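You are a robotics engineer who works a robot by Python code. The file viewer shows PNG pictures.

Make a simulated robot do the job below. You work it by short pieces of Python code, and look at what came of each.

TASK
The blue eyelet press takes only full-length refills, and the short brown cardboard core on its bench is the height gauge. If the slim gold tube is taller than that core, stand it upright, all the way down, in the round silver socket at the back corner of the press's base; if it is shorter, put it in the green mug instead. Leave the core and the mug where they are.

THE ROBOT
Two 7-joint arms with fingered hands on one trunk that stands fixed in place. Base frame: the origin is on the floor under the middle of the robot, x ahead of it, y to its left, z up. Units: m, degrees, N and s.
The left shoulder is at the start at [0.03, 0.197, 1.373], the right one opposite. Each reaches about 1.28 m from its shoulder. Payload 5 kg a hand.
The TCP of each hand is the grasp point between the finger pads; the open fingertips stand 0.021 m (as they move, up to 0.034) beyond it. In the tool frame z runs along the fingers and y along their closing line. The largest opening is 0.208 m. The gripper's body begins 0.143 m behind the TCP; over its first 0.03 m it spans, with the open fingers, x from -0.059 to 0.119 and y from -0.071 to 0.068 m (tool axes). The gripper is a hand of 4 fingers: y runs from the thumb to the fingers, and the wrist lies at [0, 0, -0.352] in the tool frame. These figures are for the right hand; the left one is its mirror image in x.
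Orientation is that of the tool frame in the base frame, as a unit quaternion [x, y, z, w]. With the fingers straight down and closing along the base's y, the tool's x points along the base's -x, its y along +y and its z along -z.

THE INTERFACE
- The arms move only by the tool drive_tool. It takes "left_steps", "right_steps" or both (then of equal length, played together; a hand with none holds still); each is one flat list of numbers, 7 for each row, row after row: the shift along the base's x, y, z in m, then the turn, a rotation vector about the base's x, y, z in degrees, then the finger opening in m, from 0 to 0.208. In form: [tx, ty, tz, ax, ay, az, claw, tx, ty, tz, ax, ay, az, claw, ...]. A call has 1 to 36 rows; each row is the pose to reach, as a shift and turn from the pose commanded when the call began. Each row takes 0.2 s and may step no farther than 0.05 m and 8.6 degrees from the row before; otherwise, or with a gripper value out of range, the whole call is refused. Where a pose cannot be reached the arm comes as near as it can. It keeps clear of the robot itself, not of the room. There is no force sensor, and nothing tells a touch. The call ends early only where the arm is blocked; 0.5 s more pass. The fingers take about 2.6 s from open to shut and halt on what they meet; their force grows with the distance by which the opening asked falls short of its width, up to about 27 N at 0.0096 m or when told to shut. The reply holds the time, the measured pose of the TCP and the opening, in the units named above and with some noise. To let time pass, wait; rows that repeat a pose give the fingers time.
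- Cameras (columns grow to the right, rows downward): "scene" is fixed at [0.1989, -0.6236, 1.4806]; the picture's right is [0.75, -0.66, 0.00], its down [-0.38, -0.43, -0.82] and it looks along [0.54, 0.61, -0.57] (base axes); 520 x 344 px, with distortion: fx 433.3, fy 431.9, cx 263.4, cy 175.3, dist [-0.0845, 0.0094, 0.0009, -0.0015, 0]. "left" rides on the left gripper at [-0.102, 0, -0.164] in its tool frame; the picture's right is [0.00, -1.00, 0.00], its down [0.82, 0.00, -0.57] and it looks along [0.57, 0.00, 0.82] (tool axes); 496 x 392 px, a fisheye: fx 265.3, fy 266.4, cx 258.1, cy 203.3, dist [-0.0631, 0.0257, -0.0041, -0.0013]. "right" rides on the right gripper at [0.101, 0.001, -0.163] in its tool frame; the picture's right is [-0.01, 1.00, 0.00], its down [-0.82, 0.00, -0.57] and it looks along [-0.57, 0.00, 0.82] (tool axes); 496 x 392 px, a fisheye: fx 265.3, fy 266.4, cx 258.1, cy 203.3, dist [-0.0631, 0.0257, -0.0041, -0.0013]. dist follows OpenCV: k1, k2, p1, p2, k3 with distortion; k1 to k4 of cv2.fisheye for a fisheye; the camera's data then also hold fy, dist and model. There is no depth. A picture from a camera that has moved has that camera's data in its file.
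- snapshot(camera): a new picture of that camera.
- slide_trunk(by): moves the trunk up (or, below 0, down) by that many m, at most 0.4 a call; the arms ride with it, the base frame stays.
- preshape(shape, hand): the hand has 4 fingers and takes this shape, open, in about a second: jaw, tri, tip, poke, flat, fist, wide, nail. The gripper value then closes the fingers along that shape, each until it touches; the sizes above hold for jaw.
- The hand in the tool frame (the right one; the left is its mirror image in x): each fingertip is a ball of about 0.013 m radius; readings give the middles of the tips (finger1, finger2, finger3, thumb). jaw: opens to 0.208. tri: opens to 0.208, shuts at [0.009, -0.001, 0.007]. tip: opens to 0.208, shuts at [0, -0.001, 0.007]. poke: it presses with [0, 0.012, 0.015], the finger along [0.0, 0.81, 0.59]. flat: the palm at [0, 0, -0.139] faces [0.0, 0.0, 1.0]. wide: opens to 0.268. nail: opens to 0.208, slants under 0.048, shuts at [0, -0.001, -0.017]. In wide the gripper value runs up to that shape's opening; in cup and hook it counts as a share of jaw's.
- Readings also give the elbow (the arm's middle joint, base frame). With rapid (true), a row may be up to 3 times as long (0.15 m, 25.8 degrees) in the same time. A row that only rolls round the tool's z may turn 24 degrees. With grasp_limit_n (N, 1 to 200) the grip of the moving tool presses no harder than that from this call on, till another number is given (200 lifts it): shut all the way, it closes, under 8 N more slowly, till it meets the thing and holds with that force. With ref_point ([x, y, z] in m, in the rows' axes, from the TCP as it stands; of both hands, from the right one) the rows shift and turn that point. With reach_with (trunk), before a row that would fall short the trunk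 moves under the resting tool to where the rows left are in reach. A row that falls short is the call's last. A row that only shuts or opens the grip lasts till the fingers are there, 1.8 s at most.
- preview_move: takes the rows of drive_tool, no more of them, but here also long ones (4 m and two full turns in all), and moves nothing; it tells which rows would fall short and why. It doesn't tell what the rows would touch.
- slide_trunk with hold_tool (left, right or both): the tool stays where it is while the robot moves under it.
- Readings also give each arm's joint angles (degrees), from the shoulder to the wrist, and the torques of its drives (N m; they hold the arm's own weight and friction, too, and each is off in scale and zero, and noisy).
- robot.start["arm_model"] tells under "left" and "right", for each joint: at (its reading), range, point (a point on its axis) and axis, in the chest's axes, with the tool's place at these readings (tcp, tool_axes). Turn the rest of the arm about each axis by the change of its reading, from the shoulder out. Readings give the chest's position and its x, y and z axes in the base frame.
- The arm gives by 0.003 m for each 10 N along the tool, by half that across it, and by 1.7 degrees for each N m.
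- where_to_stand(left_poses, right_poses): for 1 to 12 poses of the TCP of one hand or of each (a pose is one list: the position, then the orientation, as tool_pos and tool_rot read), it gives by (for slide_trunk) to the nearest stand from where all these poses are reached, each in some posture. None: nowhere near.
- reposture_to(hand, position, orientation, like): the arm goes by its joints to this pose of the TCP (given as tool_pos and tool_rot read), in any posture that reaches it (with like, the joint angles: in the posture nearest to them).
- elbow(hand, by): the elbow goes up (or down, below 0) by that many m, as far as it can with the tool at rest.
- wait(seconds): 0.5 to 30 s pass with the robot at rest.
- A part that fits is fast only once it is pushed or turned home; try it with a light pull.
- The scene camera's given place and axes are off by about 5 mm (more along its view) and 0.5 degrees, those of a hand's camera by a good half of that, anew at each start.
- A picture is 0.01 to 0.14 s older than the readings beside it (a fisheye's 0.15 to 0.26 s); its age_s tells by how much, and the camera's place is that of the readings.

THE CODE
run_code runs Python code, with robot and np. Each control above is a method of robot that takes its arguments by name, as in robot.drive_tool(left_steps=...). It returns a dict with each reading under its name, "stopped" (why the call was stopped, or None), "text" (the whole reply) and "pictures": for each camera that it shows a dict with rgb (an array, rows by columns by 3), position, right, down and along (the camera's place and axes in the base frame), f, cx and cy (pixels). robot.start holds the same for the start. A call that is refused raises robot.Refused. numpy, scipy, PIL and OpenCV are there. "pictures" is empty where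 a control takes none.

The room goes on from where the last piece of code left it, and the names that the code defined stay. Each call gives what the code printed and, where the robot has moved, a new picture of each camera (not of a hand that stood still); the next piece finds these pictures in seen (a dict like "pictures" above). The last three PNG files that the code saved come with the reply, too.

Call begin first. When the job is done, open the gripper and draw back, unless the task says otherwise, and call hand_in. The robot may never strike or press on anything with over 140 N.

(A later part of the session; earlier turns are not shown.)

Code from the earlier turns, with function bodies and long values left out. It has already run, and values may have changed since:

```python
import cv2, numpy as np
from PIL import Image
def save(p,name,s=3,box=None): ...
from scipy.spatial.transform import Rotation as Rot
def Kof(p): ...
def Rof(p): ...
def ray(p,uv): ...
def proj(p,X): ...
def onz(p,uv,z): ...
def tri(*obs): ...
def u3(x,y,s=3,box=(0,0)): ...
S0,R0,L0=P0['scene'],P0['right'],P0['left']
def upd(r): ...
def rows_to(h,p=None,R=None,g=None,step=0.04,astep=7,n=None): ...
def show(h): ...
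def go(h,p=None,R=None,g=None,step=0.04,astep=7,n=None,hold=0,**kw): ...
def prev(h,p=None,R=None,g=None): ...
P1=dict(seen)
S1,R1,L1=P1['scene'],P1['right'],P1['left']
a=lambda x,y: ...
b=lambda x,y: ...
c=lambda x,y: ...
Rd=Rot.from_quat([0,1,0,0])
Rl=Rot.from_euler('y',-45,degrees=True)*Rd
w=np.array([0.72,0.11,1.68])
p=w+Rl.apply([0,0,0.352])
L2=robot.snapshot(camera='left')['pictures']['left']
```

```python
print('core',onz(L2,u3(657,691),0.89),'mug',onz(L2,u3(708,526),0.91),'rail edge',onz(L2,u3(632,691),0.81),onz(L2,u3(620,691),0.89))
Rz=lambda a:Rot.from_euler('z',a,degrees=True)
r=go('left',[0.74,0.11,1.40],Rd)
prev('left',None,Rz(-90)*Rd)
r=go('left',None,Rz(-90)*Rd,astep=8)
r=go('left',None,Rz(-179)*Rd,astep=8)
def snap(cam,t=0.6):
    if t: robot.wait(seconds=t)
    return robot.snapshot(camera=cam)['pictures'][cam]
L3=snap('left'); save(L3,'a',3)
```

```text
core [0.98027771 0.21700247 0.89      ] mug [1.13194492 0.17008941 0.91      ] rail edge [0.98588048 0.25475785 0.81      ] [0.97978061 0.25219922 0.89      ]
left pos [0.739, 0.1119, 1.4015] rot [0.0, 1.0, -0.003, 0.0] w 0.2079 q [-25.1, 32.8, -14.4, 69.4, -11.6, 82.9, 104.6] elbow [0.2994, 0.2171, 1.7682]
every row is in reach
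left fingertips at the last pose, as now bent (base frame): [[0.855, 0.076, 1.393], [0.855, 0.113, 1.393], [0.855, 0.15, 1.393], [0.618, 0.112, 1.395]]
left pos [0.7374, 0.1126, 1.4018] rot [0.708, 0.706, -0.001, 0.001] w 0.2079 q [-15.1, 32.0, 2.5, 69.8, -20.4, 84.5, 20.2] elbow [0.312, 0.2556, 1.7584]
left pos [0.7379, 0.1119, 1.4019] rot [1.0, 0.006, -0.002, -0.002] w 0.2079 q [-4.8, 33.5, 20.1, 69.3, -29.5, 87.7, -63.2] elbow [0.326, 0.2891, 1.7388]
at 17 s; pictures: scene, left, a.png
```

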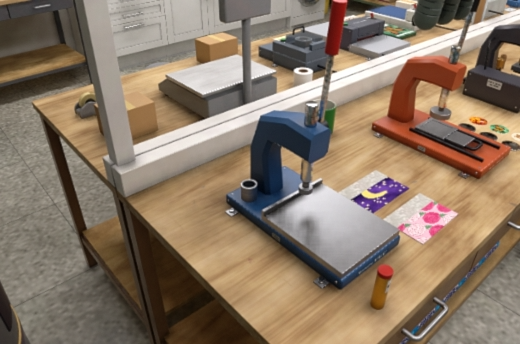

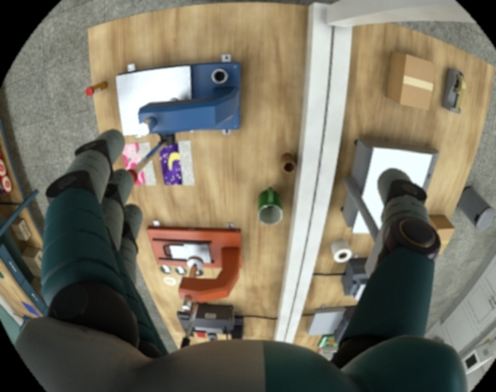

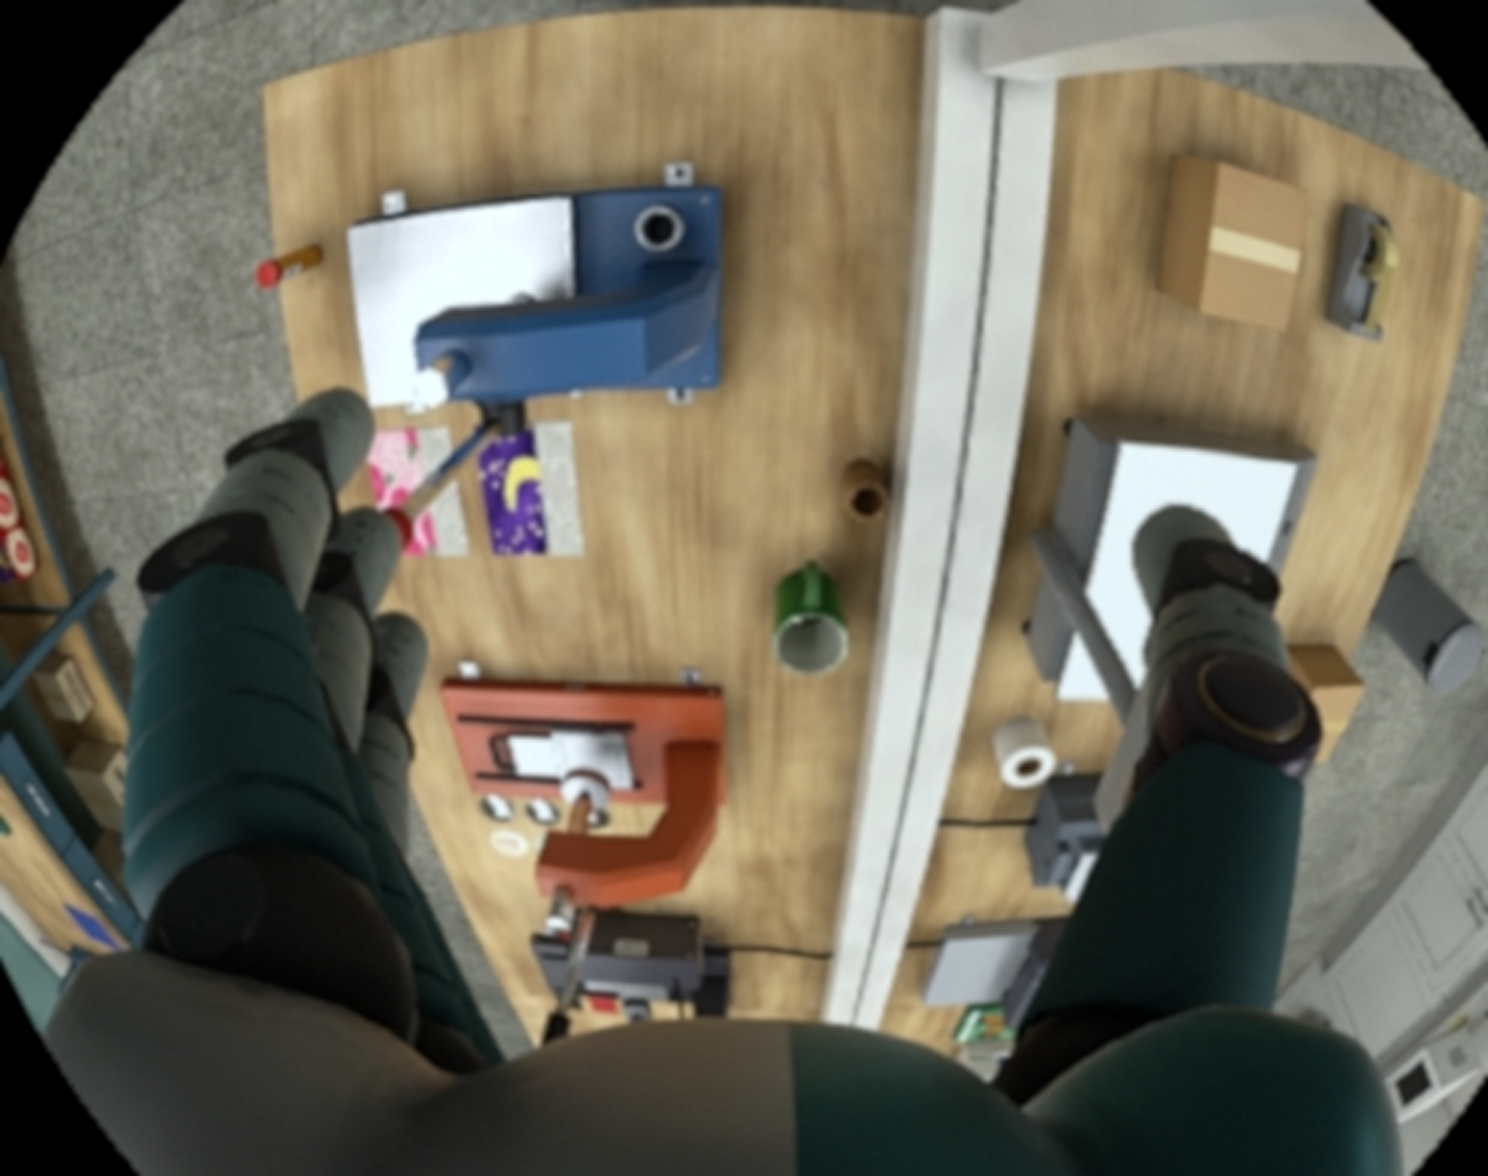

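```python
print('core top',tri((L2,u3(657,691)),(L3,u3(866,497))))
print('mug top',tri((L2,u3(708,526)),(L3,u3(811,642))))
print('socket',tri((L1,c(627,333)),(L3,u3(659,228)),(L0,u3(923,353))))
print('post corner',tri((L1,u3(607,437)),(L3,u3(982,70)),(S0,u3(405,482))))
print('rail corner',tri((L1,u3(645,486)),(L3,u3(940,8)),(S0,u3(358,526))))
r=upd(robot.elbow(hand='left',by=0.05)); print(r['stopped']); show('left')
```

```text
core top (array([0.9816, 0.2136, 0.8717]), [0.006, 0.006])
mug top (array([1.1329, 0.1649, 0.9061]), [0.0055, 0.0055])
socket (array([0.7163, 0.0218, 0.8906]), [0.0046, 0.0071, 0.003])
post corner (array([0.557 , 0.2809, 0.8917]), [0.0092, 0.0044, 0.0052])
rail corner (array([0.5025, 0.2496, 0.8859]), [0.0085, 0.0081, 0.0012])
None
left pos [0.7379, 0.1117, 1.4015] rot [1.0, 0.01, -0.002, -0.002] w 0.2079 q [-23.3, 32.6, -11.2, 69.4, -13.5, 83.5, -73.1] elbow [0.3037, 0.2252, 1.766]
at 18 s; pictures: scene
```

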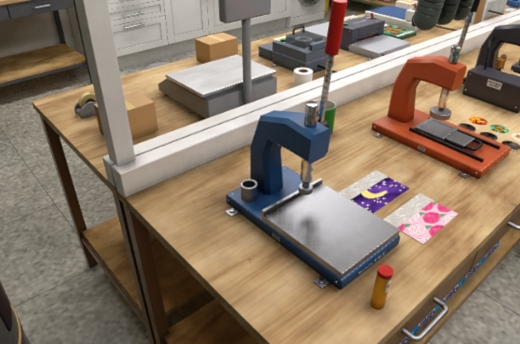

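```python
r=go('left',[0.72,0.12,1.28])
r=go('left',[0.70,0.12,1.17])
L4=snap('left'); save(L4,'a',3)
```

```text
left pos [0.7183, 0.1233, 1.2821] rot [1.0, 0.011, -0.001, -0.003] w 0.2079 q [-20.8, 32.0, -11.2, 85.1, -15.1, 68.0, -71.5] elbow [0.3018, 0.2383, 1.7638]
left pos [0.6985, 0.125, 1.1686] rot [1.0, 0.01, -0.002, -0.002] w 0.2079 q [-19.5, 35.3, -12.8, 95.2, -15.5, 54.4, -70.6] elbow [0.3272, 0.2315, 1.7496]
at 22 s; pictures: scene, left, a.png
```

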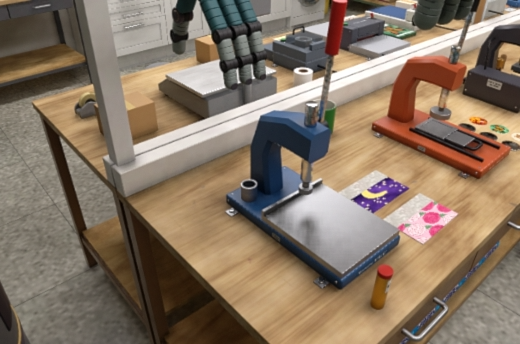

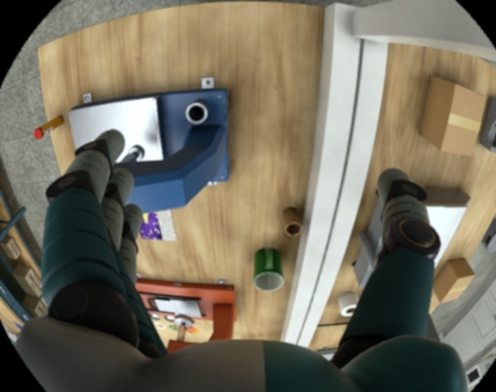

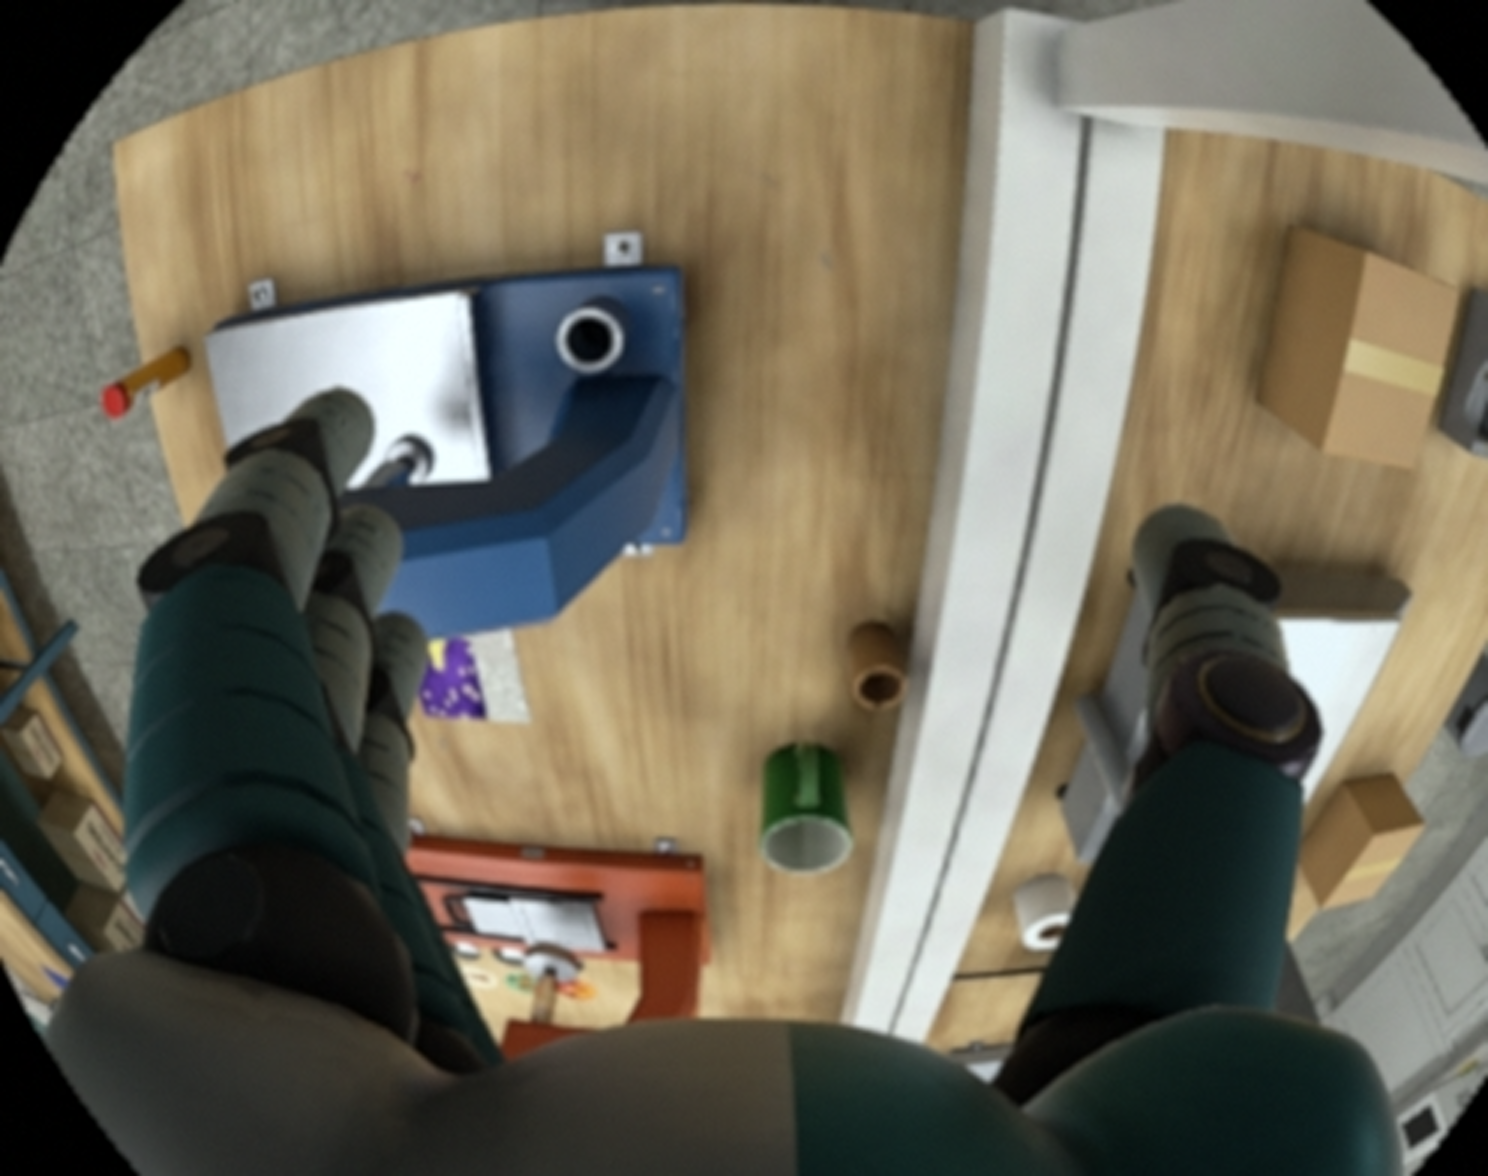

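```python
r=go('left',[0.665,0.115,1.10])
r=go('left',[0.665,0.115,0.96])
L5=snap('left'); save(L5,'a',3)
```

```text
left pos [0.662, 0.1191, 1.0996] rot [1.0, 0.009, 0.0, -0.003] w 0.2079 q [-19.4, 36.9, -13.5, 103.7, -17.4, 44.4, -67.6] elbow [0.3349, 0.2284, 1.7411]
left pos [0.6646, 0.1193, 0.9611] rot [1.0, 0.009, -0.001, -0.002] w 0.2079 q [-15.8, 48.9, -14.4, 103.4, -17.8, 32.0, -67.5] elbow [0.4067, 0.2018, 1.6722]
at 25 s; pictures: scene, left, a.png
```

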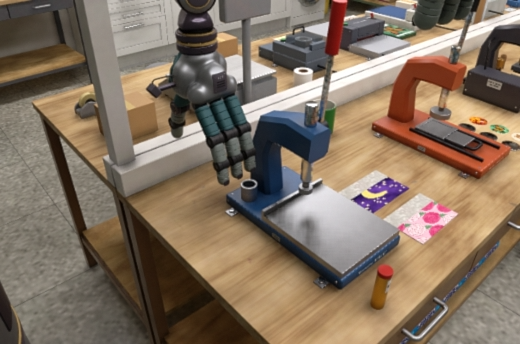

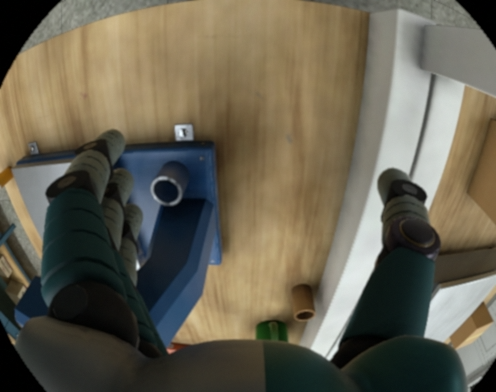

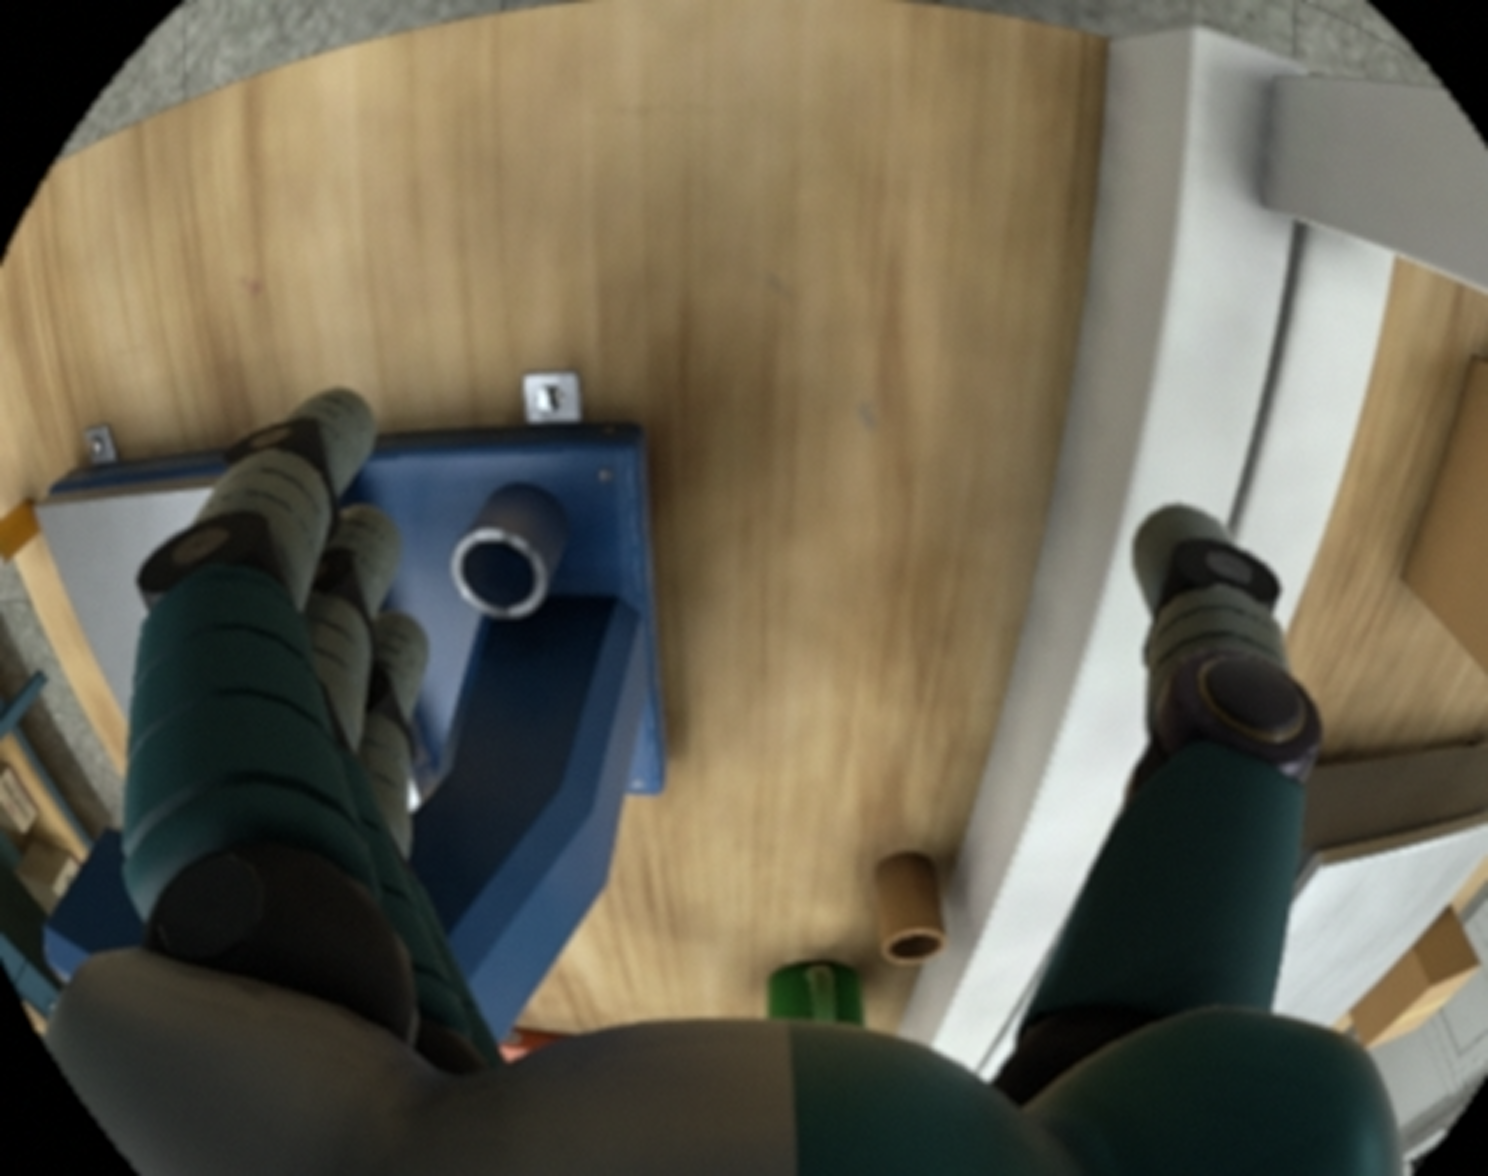

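```python
from scipy.optimize import least_squares
views=dict(S=(S1,'scene'),R0=(R0,'right'),R1=(R1,'right'),L0=(L0,'left'),L1=(L1,'left'),L2=(L2,'left'),L3=(L3,'left'),L4=(L4,'left'),L5=(L5,'left'))
obs=dict(
 sock=dict(S=a(396,735),R1=b(724,470),L0=u3(923,353),L1=c(627,333),L3=u3(659,228),L4=u3(590,339),L5=u3(499,572)),
 core=dict(L2=u3(657,691),L3=u3(866,497),L4=u3(879,686),L5=u3(913,943)),
 mug=dict(L2=u3(708,526),L3=u3(811,642),L4=u3(806,843)),
 cap=dict(S=a(942,1080),R1=b(247,417),L1=c(1152,428),R0=u3(916,582),L3=u3(267,272),L4=u3(114,400)),
 t_corner=dict(R0=u3(821,194),R1=b(149,97),L0=u3(1378,641),L1=c(1086,637),L3=u3(264,88),L4=u3(114,146)),
 t_mark=dict(S=a(399,1040),R0=u3(1240,383),R1=b(556,283),L0=u3(1105,516),L1=c(785,487),L3=u3(524,118),L4=u3(413,177),L5=u3(254,286)),
 t_mark2=dict(L0=u3(632,381),L1=c(394,365),L4=u3(826,261),L5=u3(867,414)),
 screw=dict(S=a(330,774),L0=u3(833,371),L1=c(558,354),L3=u3(705,200),L4=u3(658,289),L5=u3(605,475)),
 screw2=dict(S=a(538,673),L0=u3(842,29),L1=c(566,98),L3=u3(706,378),L4=u3(666,531),L5=u3(639,783)),
 br1=dict(S=a(685,1130),R0=u3(1053,460),R1=b(372,345),L1=c(970,428),L3=u3(394,202),L4=u3(262,294),L5=u3(99,444)),
 br2=dict(S=a(326,850),R0=u3(1359,483),R1=b(700,397),L0=u3(878,405),L1=c(592,388),L3=u3(679,174),L4=u3(623,248),L5=u3(552,398)),
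 t_pink1=dict(S=a(1093,975),R0=u3(912,738),R1=b(246,659),L1=c(1088,130),L0=u3(1437,107)),
 t_pink2=dict(S=a(1233,855),R0=u3(895,856),R1=b(230,829)),
 t_pink3=dict(S=a(1080,772),R0=u3(1004,848),R1=b(354,828),L2=u3(1075,598),L3=u3(469,555)),
 t_purp1=dict(S=a(1038,750),R0=u3(1032,846),R1=b(385,827),L2=u3(1051,598),L3=u3(492,554)),
 t_purp2=dict(S=a(905,680),L2=u3(953,598),L3=u3(584,555),L4=u3(530,722)),
 t_purp3=dict(R1=b(533,668),L2=u3(958,751),L3=u3(571,423),L4=u3(512,630),L1=c(776,54)),
 lever=dict(S=a(760,2),R1=b(903,997),L1=c(1337,277)),
 railc=dict(L1=u3(645,486),L3=u3(940,8),S=u3(358,526),L4=u3(1007,9),L5=u3(1196,27),L0=u3(498,717)),
)
corr={k:np.zeros(6) for k in('scene','left','right')}
def fix(p,cam,x=None,extra=None):
    x=corr[cam] if x is None else x
    if extra is not None: x=x+extra
    R=Rof(p); q=dict(p); q['position']=np.array(p['position'])+R@x[:3]
    R2=R@Rot.from_rotvec(x[3:]).as_matrix(); q['right'],q['down'],q['along']=R2.T; return q
def BA(verbose=True):
    names=list(obs); vn=list(views)
    X0=np.array([tri(*[(fix(*views[v]),uv) for v,uv in obs[n].items()])[0] for n in names])
    cams=['scene','left','right']
    def unpack(x):
        C={k:x[6*i:6*i+6] for i,k in enumerate(cams)}; E=x[19:19+6*len(vn)].reshape(-1,6); return C,x[18],E,x[19+6*len(vn):].reshape(-1,3)
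    def res(x,det=False):
        C,zt,E,X=unpack(x); out=[];D={}
        V={v:fix(views[v][0],views[v][1],C[views[v][1]],E[i]) for i,v in enumerate(vn)}
        for n,P in zip(names,X):
            for v,uv in obs[n].items():
                e=proj(V[v],P)[0]-uv; out+=list(e/0.5); D[n,v]=e
            if n.startswith('t_'): out.append((P[2]-zt)/0.0005)
        for k in cams:
            s=1 if k=='scene' else .6
            out+=list(C[k][:3]/(0.005*s))+list(C[k][3:]/np.radians(.5*s))
        out+=list((E[:,:3]/0.0005).ravel())+list((E[:,3:]/np.radians(0.08)).ravel())
        return D if det else np.array(out)
    x0=np.r_[np.concatenate([corr[k] for k in cams]),0.812,np.zeros(6*len(vn)),X0.ravel()]
    s=least_squares(res,x0,loss='soft_l1',x_scale=0.001)
    C,zt,E,X=unpack(s.x); corr.update({k:v.copy() for k,v in C.items()})
    D=res(s.x,True)
    if verbose:
        for k in cams: print(k,(C[k][:3]*1000).round(1),np.degrees(C[k][3:]).round(2))
        print('table',zt,'rms',np.sqrt(np.mean(np.square(list(D.values())))))
        for n,P in zip(names,X): print(n,P.round(4))
        print({k:e.round(1) for k,e in D.items() if np.abs(e).max()>1.2})
    return dict(zip(names,X)),zt,{v:fix(views[v][0],views[v][1],C[views[v][1]],E[i]) for i,v in enumerate(vn)}
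PT,ZT,VF=BA()
```

```text
scene [-0.1 -1.1  0.6] [ 0.24 -0.1  -0.15]
left [ 4.   3.3 -4.1] [ 0.29  0.08 -0.04]
right [ 0.8 -1.6 -4.3] [0.2  0.07 0.37]
table 0.8192107553750054 rms 1.3432852366540817
sock [0.7162 0.0191 0.8863]
core [0.9796 0.2141 0.8775]
mug [1.1324 0.1657 0.9066]
cap [ 0.7105 -0.3679  0.9112]
t_corner [ 0.5038 -0.4203  0.8192]
t_mark [ 0.6033 -0.1187  0.8191]
t_mark2 [0.6788 0.1614 0.819 ]
screw [0.6942 0.0559 0.8487]
screw2 [0.8678 0.0557 0.8478]
br1 [ 0.6699 -0.2615  0.8217]
br2 [0.6695 0.0291 0.8227]
t_pink1 [ 0.9225 -0.3366  0.8193]
t_pink2 [ 1.0808 -0.3357  0.8192]
t_pink3 [ 1.0819 -0.2261  0.8192]
t_purp1 [ 1.0813 -0.1957  0.8193]
t_purp2 [ 1.0819 -0.0868  0.8192]
t_purp3 [ 0.9232 -0.086   0.8193]
lever [ 0.8323 -0.108   1.3073]
railc [0.5026 0.2507 0.8908]
{('t_purp3', 'L4'): array([ -3.5, -18.2])}
at 25 s; pictures: none, as the robot has not moved
```

```python
del obs['t_purp3']['L4']
PT,ZT,VF=BA()
def circ(cx,cy,z,r,n=60):
    t=np.linspace(0,2*np.pi,n); return np.stack([cx+r*np.cos(t),cy+r*np.sin(t),np.full(n,z)],1)
def crop(p,center,curves=(),hw=25,s=10,dots=True):
    u,v=proj(p,center)[0] if len(center)==3 else center
    x0,y0=int(round(u))-hw,int(round(v))-hw
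    im=cv2.copyMakeBorder(np.asarray(p['rgb'],np.uint8),200,200,200,200,cv2.BORDER_CONSTANT)[y0+200:y0+200+2*hw,x0+200:x0+200+2*hw]
    im=cv2.resize(im,None,fx=s,fy=s,interpolation=cv2.INTER_CUBIC).copy()
    cols=[(0,255,0),(0,255,255),(255,0,255),(255,255,0),(255,0,0)]
    for i,C in enumerate(curves):
        q=(proj(p,C)-[x0,y0]+.5)*s-.5
        for x,y in q: cv2.circle(im,(int(round(x)),int(round(y))),1,cols[i%5],-1)
    return im
def sheet(ims,name,nc=3):
    h=max(i.shape[0] for i in ims);w=max(i.shape[1] for i in ims)
    out=np.zeros((h*((len(ims)+nc-1)//nc),w*nc,3),np.uint8)
    for k,i in enumerate(ims): out[h*(k//nc):h*(k//nc)+i.shape[0],w*(k%nc):w*(k%nc)+i.shape[1]]=i
    Image.fromarray(out).save(name+'.png')
C=PT['core'];T=PT['cap'];K=PT['sock']
cc=[circ(*C,0.02,30),circ(C[0],C[1],ZT,0.02,30)]
tc=[circ(*T,0.0135,30),circ(T[0],T[1],ZT,0.0125,30)]
kc=[circ(*K,0.0195,30),circ(*K,0.015,30),circ(K[0],K[1],0.848,0.0195,30)]
sheet([crop(VF[v],C-[0,0,.03],cc) for v in('L3','L4','L5')]+[crop(VF[v],T-[0,0,.045],tc) for v in('S','R0','L4')],'a')
sheet([crop(VF[v],K-[0,0,.015],kc) for v in('S','R1','L0','L1','L4','L5')],'b')
```

```text
scene [ 0.1 -1.1  0.5] [ 0.24 -0.11 -0.13]
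left [ 4.1  3.2 -4.2] [ 0.28  0.08 -0.04]
right [ 0.8 -1.4 -4.2] [0.22 0.06 0.36]
table 0.8191410216939257 rms 0.31375382620620607
sock [0.7162 0.019  0.8863]
core [0.9794 0.2141 0.8778]
mug [1.132  0.1656 0.9073]
cap [ 0.7106 -0.368   0.9112]
t_corner [ 0.5038 -0.4204  0.8192]
t_mark [ 0.6033 -0.1187  0.819 ]
t_mark2 [0.6789 0.1615 0.8189]
screw [0.6942 0.0559 0.8487]
screw2 [0.8679 0.0557 0.8478]
br1 [ 0.6699 -0.2615  0.8217]
br2 [0.6695 0.0291 0.8225]
t_pink1 [ 0.9224 -0.3367  0.8192]
t_pink2 [ 1.0807 -0.3358  0.8191]
t_pink3 [ 1.0817 -0.2262  0.8192]
t_purp1 [ 1.0811 -0.1959  0.8193]
t_purp2 [ 1.0819 -0.0868  0.8191]
t_purp3 [ 0.9221 -0.0868  0.8192]
lever [ 0.8324 -0.1081  1.3073]
railc [0.5026 0.2508 0.8909]
{}
at 25 s; pictures: a.png, b.png
```

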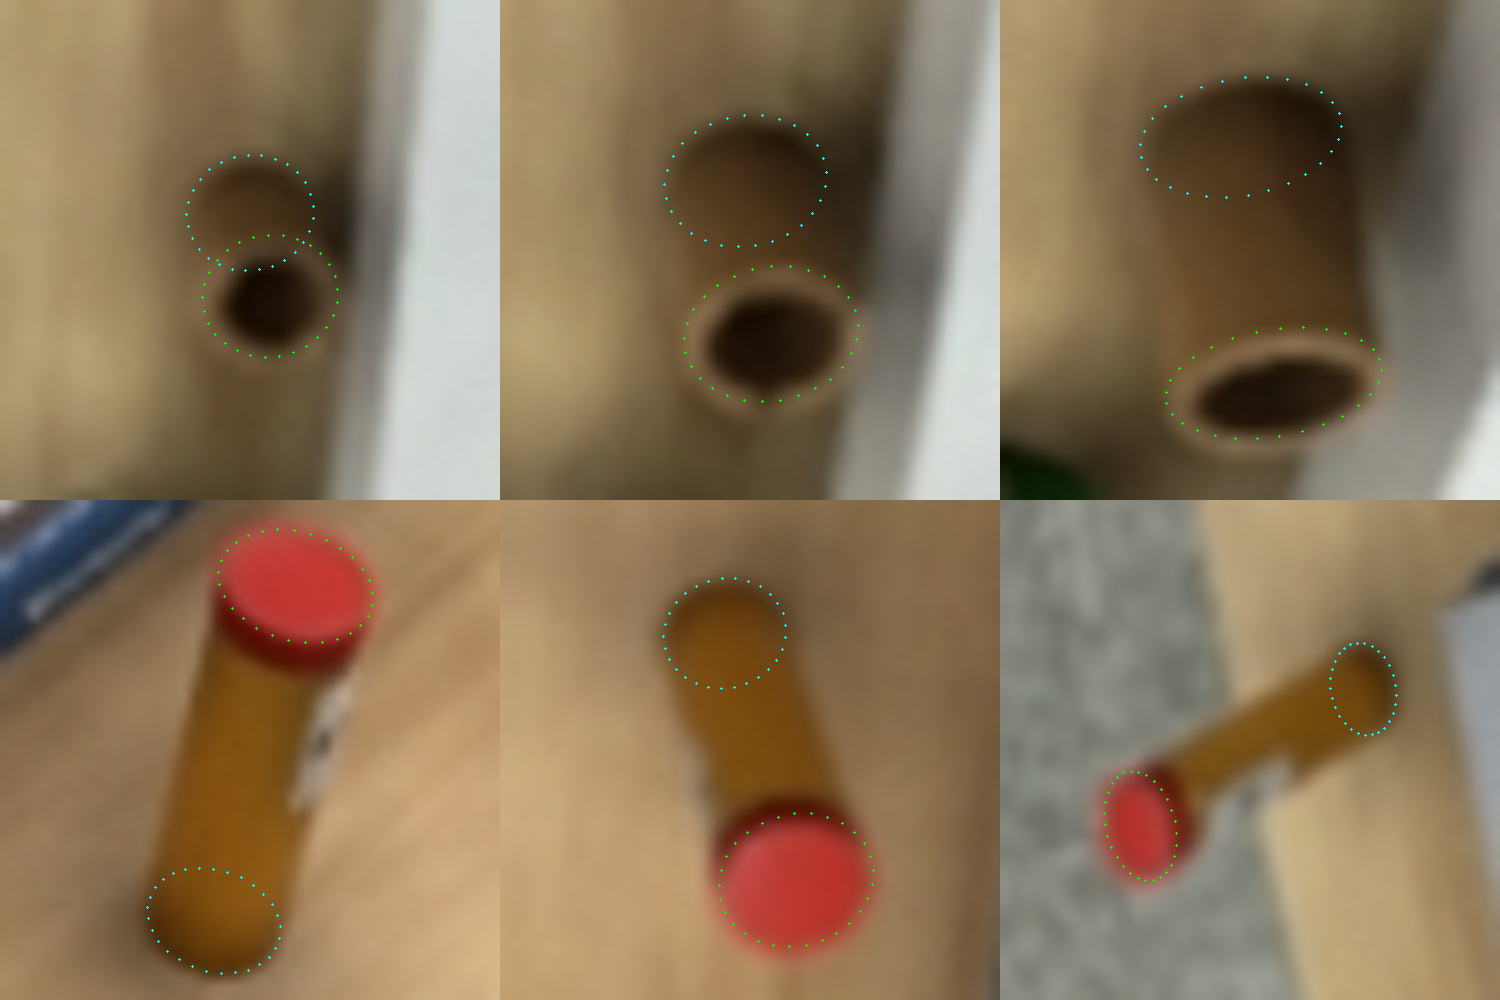

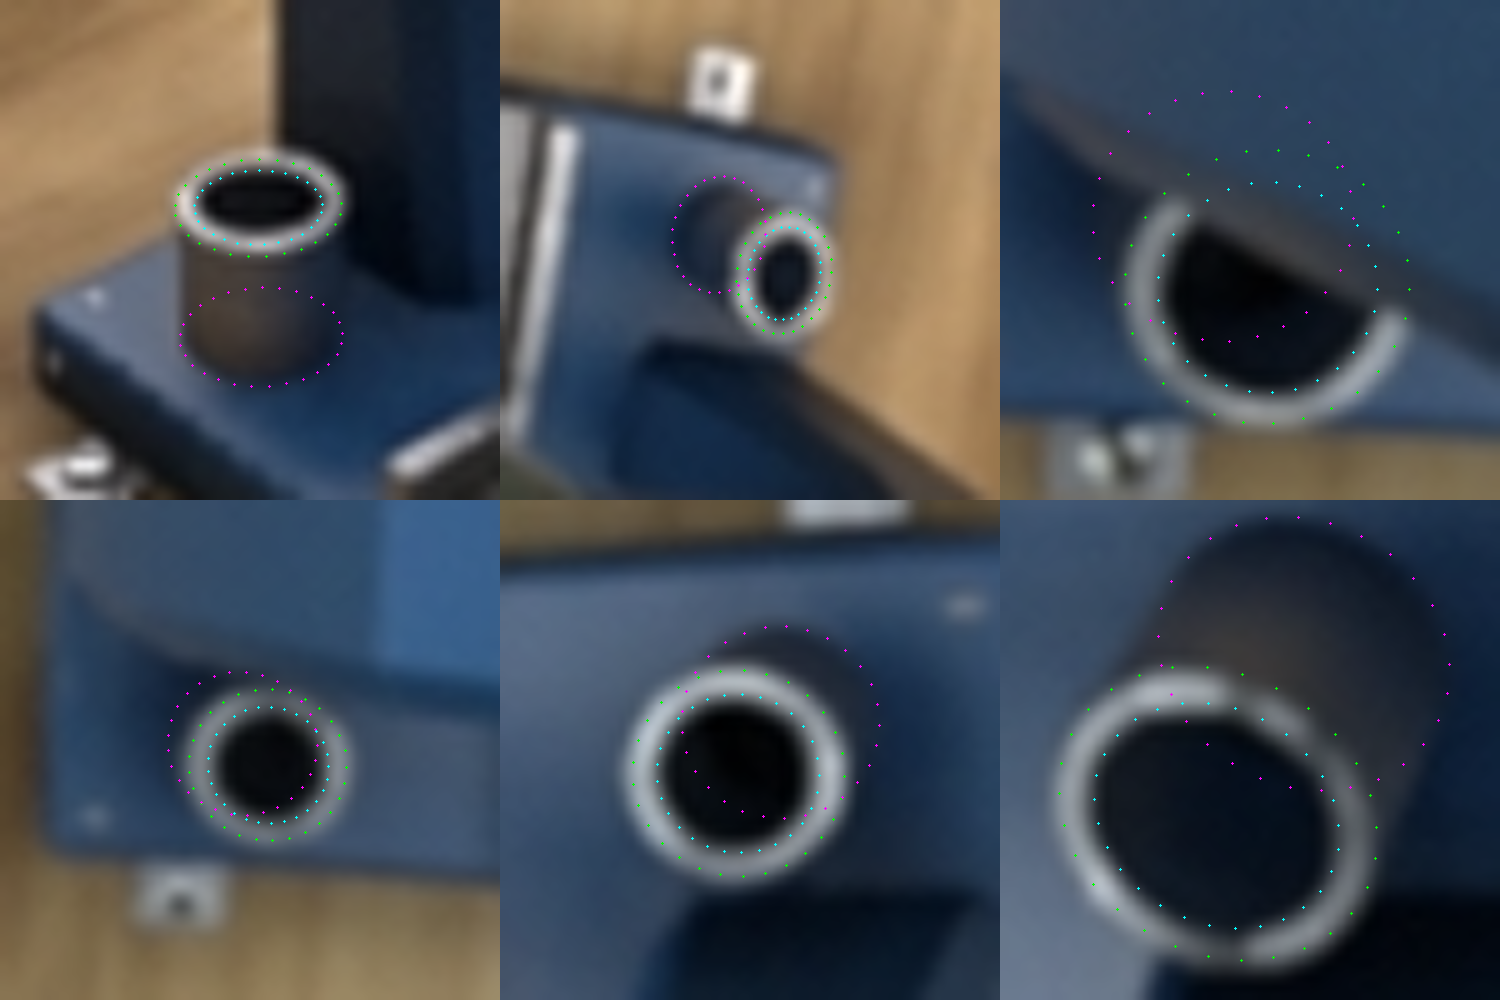

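```python
V=VF
print('top near',tri((V['L4'],u3(548,539)),(V['L3'],u3(644,316)),(V['L1'],c(668,296)),(V['L0'],u3(1010,362))))
print('top far',tri((V['L4'],u3(557,615)),(V['L3'],u3(647,376)),(V['L1'],c(672,210)),(V['L0'],u3(1022,203))))
print('col base',onz(V['L5'],u3(617,597),0.848),onz(V['L5'],u3(490,610),0.848),onz(V['L4'],u3(660,378),0.848),onz(V['L4'],u3(575,380),0.848),onz(V['S'],a(470,778),0.848))
def onx(p,uv,x):
    o,d=ray(p,uv); return (o+d*(x-o[0])/d[0]).round(3)
for uv in [(447,466),(405,580),(402,700),(470,562),(455,610),(550,478),(643,558),(640,652)]: print(uv,onx(V['S'],a(*uv),0.753))
r=go('left',[0.63,0.115,1.2])
r=upd(robot.preshape(shape='tri',hand='right')); print(r['right_fingertips'],r['right_grip_width'])
```

```text
top near (array([0.76  , 0.0304, 1.049 ]), [0.0013, 0.0011, 0.001, 0.0016])
top far (array([0.8006, 0.0309, 1.0502]), [0.0009, 0.0013, 0.0003, 0.0007])
col base [0.75204608 0.05615499 0.848     ] [ 0.76019713 -0.00455156  0.848     ] [0.75369673 0.05544358 0.848     ] [ 0.75371822 -0.0014636   0.848     ] [ 0.75746975 -0.00106855  0.848     ]
(447, 466) [0.753 0.014 1.054]
(405, 580) [0.753 0.052 0.965]
(402, 700) [0.753 0.057 0.877]
(470, 562) [ 0.753 -0.005  1.002]
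(455, 610) [0.753 0.008 0.965]
(550, 478) [ 0.753 -0.065  1.077]
(643, 558) [ 0.753 -0.131  1.06 ]
(640, 652) [ 0.753 -0.134  1.006]
left pos [0.6282, 0.1164, 1.2003] rot [1.0, 0.009, 0.001, -0.001] w 0.2079 q [-23.3, 26.9, -13.2, 105.6, -17.3, 53.2, -66.6] elbow [0.2622, 0.2517, 1.7873]
[[0.0368, 0.1163, 0.0092], [-0.0002, 0.1167, 0.0084], [-0.0372, 0.1589, -0.0153], [-0.0002, -0.1194, 0.0061]] 0.2081
at 28 s; pictures: scene, left
```

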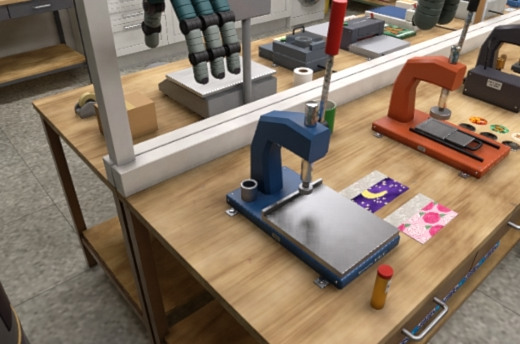

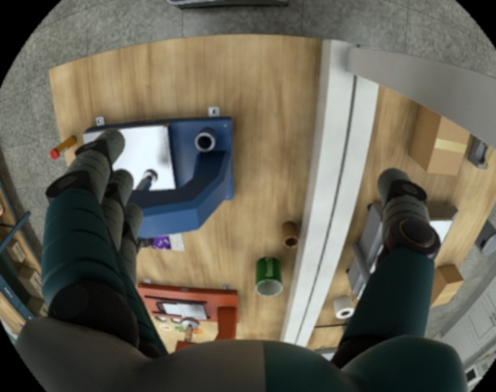

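```python
r=go('left',[0.76,0.11,1.42])
Ry=lambda a:Rot.from_euler('y',a,degrees=True)
Rg=Ry(-30)*Rd
prev('right',[0.70,-0.40,1.10],Rg)
r=go('right',[0.70,-0.42,1.10],Rg)
r=go('right',g=0.025,hold=2); print('tri',r['right_fingertips'])
A1=snap('scene');A2=snap('right',0)
r=go('right',g=0.08,hold=2); print('tri',r['right_fingertips'])
r=upd(robot.preshape(shape='tip',hand='right')); print(r['right_fingertips'],r['right_grip_width'])
r=go('right',g=0.025,hold=2); print('tip',r['right_fingertips'])
A3=snap('scene');A4=snap('right',0)
sheet([cv2.resize(x['rgb'],None,fx=1.6,fy=1.6) for x in (A1,A2,A3,A4)],'a',2)
```

```text
left pos [0.7585, 0.1117, 1.4198] rot [1.0, 0.009, -0.001, -0.002] w 0.2079 q [-22.7, 35.5, -10.9, 62.4, -13.3, 87.6, -74.2] elbow [0.3202, 0.2138, 1.7516]
every row is in reach
right fingertips at the last pose, as now bent (base frame): [[0.671, -0.282, 1.075], [0.703, -0.282, 1.094], [0.721, -0.233, 1.137], [0.702, -0.517, 1.097]]
right pos [0.6988, -0.4175, 1.1031] rot [0.003, 0.965, 0.0, 0.262] w 0.2081 q [13.1, 21.5, -10.0, 120.2, -31.6, 3.4, -85.4] elbow [0.2377, -0.3976, 1.759]
right pos [0.6984, -0.4171, 1.1031] rot [0.001, 0.966, 0.0, 0.258] w 0.0241 q [13.4, 21.5, -9.5, 120.0, -31.6, 3.9, -85.6] elbow [0.2389, -0.3995, 1.7557]
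tri [[0.0377, 0.0248, 0.0077], [0.0, 0.0245, 0.0093], [-0.0373, 0.1637, -0.0197], [0.0003, -0.0266, 0.0055]]
right pos [0.6984, -0.4172, 1.1031] rot [0.001, 0.966, 0.0, 0.258] w 0.0789 q [13.4, 21.5, -9.5, 120.0, -31.6, 3.9, -85.6] elbow [0.2389, -0.3995, 1.7557]
tri [[0.037, 0.0532, 0.0079], [0.0002, 0.0526, 0.0076], [-0.0373, 0.1637, -0.0197], [0.0001, -0.0554, 0.0061]]
[[0.0371, 0.1534, -0.0108], [0.0007, 0.1152, 0.0092], [-0.0373, 0.1637, -0.0197], [-0.0001, -0.1144, 0.0066]] 0.1961
right pos [0.6984, -0.4171, 1.1031] rot [0.001, 0.966, 0.0, 0.258] w 0.0255 q [13.4, 21.5, -9.4, 120.0, -31.6, 3.9, -85.6] elbow [0.2389, -0.3995, 1.7557]
tip [[0.0369, 0.1644, -0.0208], [-0.0006, 0.0252, 0.0078], [-0.0374, 0.1643, -0.0193], [0.0002, -0.0276, 0.0059]]
at 45 s; pictures: scene, right, left, a.png
```

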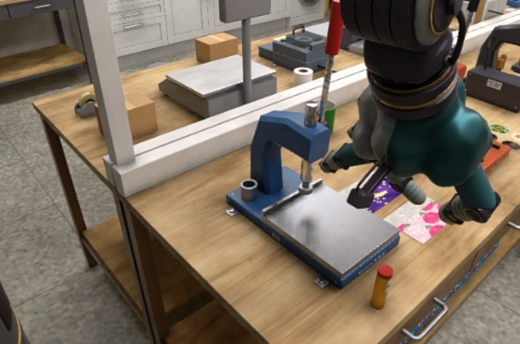

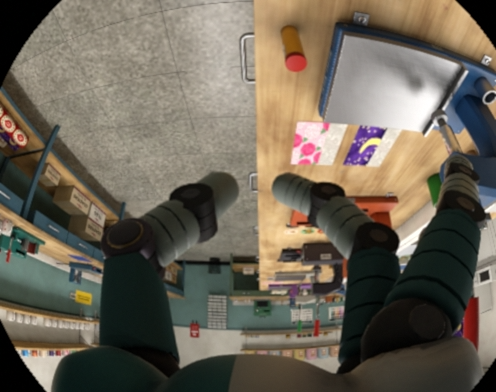

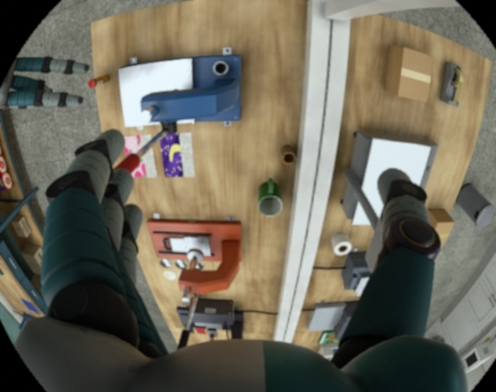

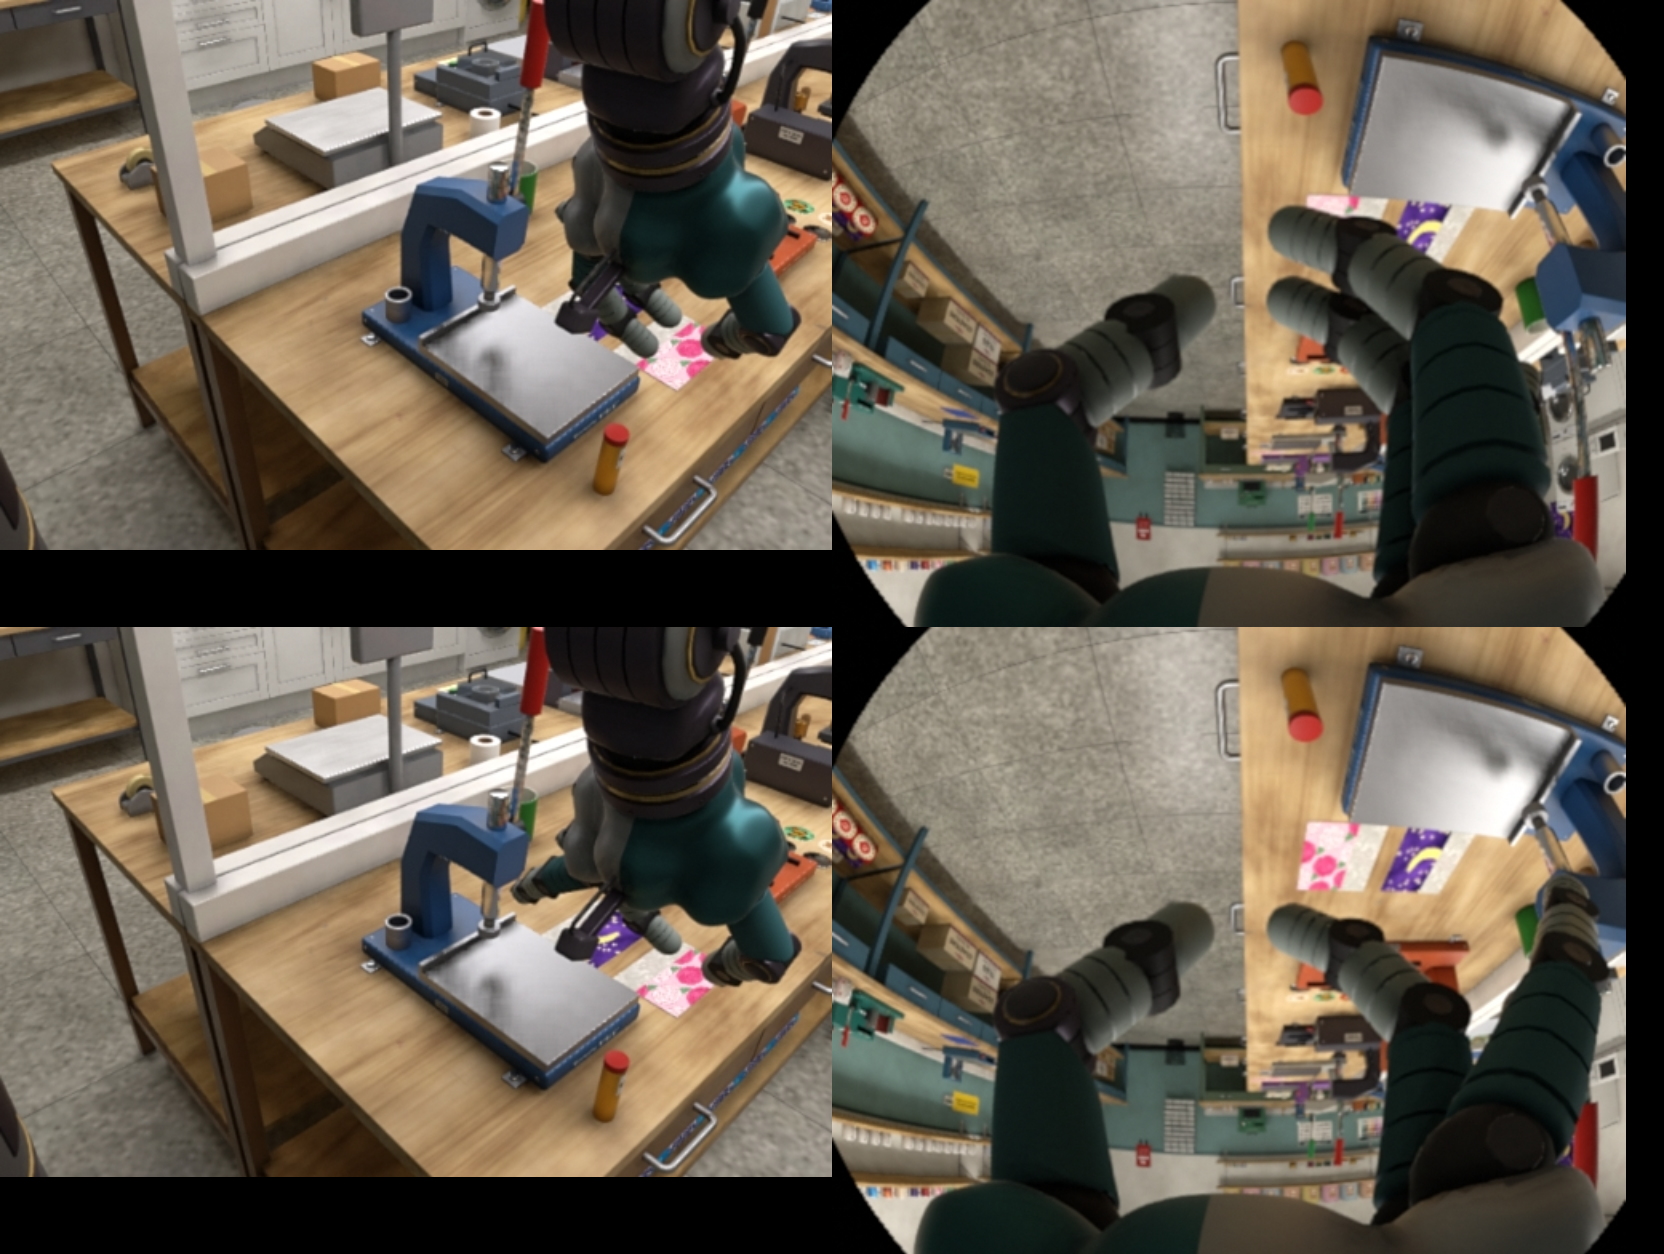

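```python
R2=A4
Rg=Ry(-42)*Rd
mid=np.array([-0.0002,-0.0012,0.0069])
Gp=np.array([T[0],T[1],0.891]); tcp_g=Gp-Rg.apply(mid); print(tcp_g)
Kp=np.array([K[0],K[1],0.920]); tcp_k=Kp-Rg.apply(mid); print(tcp_k)
print(robot.where_to_stand(right_poses=[list(map(float,list(x)+list(Rg.as_quat()))) for x in (tcp_g,tcp_k,tcp_k+[0,0,.08],tcp_k+[-.08,0,.08])])['text'])
r=go('right',[0.66,-0.39,1.06],Rg,g=0.07,astep=3)
r=go('right',tcp_g+[-0.05,0,0.07],Rg,step=0.025)
R3=snap('right'); S3=snap('scene',0); save(R3,'a',3); print(r['right_fingertips'])
```

```text
[ 0.70580436 -0.36682352  0.89599387]
[0.71141067 0.02024358 0.92499387]
by: 0.0
right pos [0.6578, -0.3884, 1.0639] rot [0.001, 0.932, -0.002, 0.362] w 0.0699 q [4.0, 26.2, -25.4, 135.0, -25.7, -28.8, -92.1] elbow [0.2722, -0.3718, 1.7478]
right pos [0.6554, -0.3637, 0.9689] rot [0.0, 0.932, -0.001, 0.362] w 0.0701 q [5.6, 40.3, -25.1, 134.2, -21.8, -41.8, -93.4] elbow [0.3655, -0.3633, 1.6714]
[[0.0369, 0.1639, -0.019], [0.0002, 0.0476, 0.0084], [-0.037, 0.1641, -0.02], [-0.0002, -0.0504, 0.0061]]
at 48 s; pictures: scene, right, a.png
```

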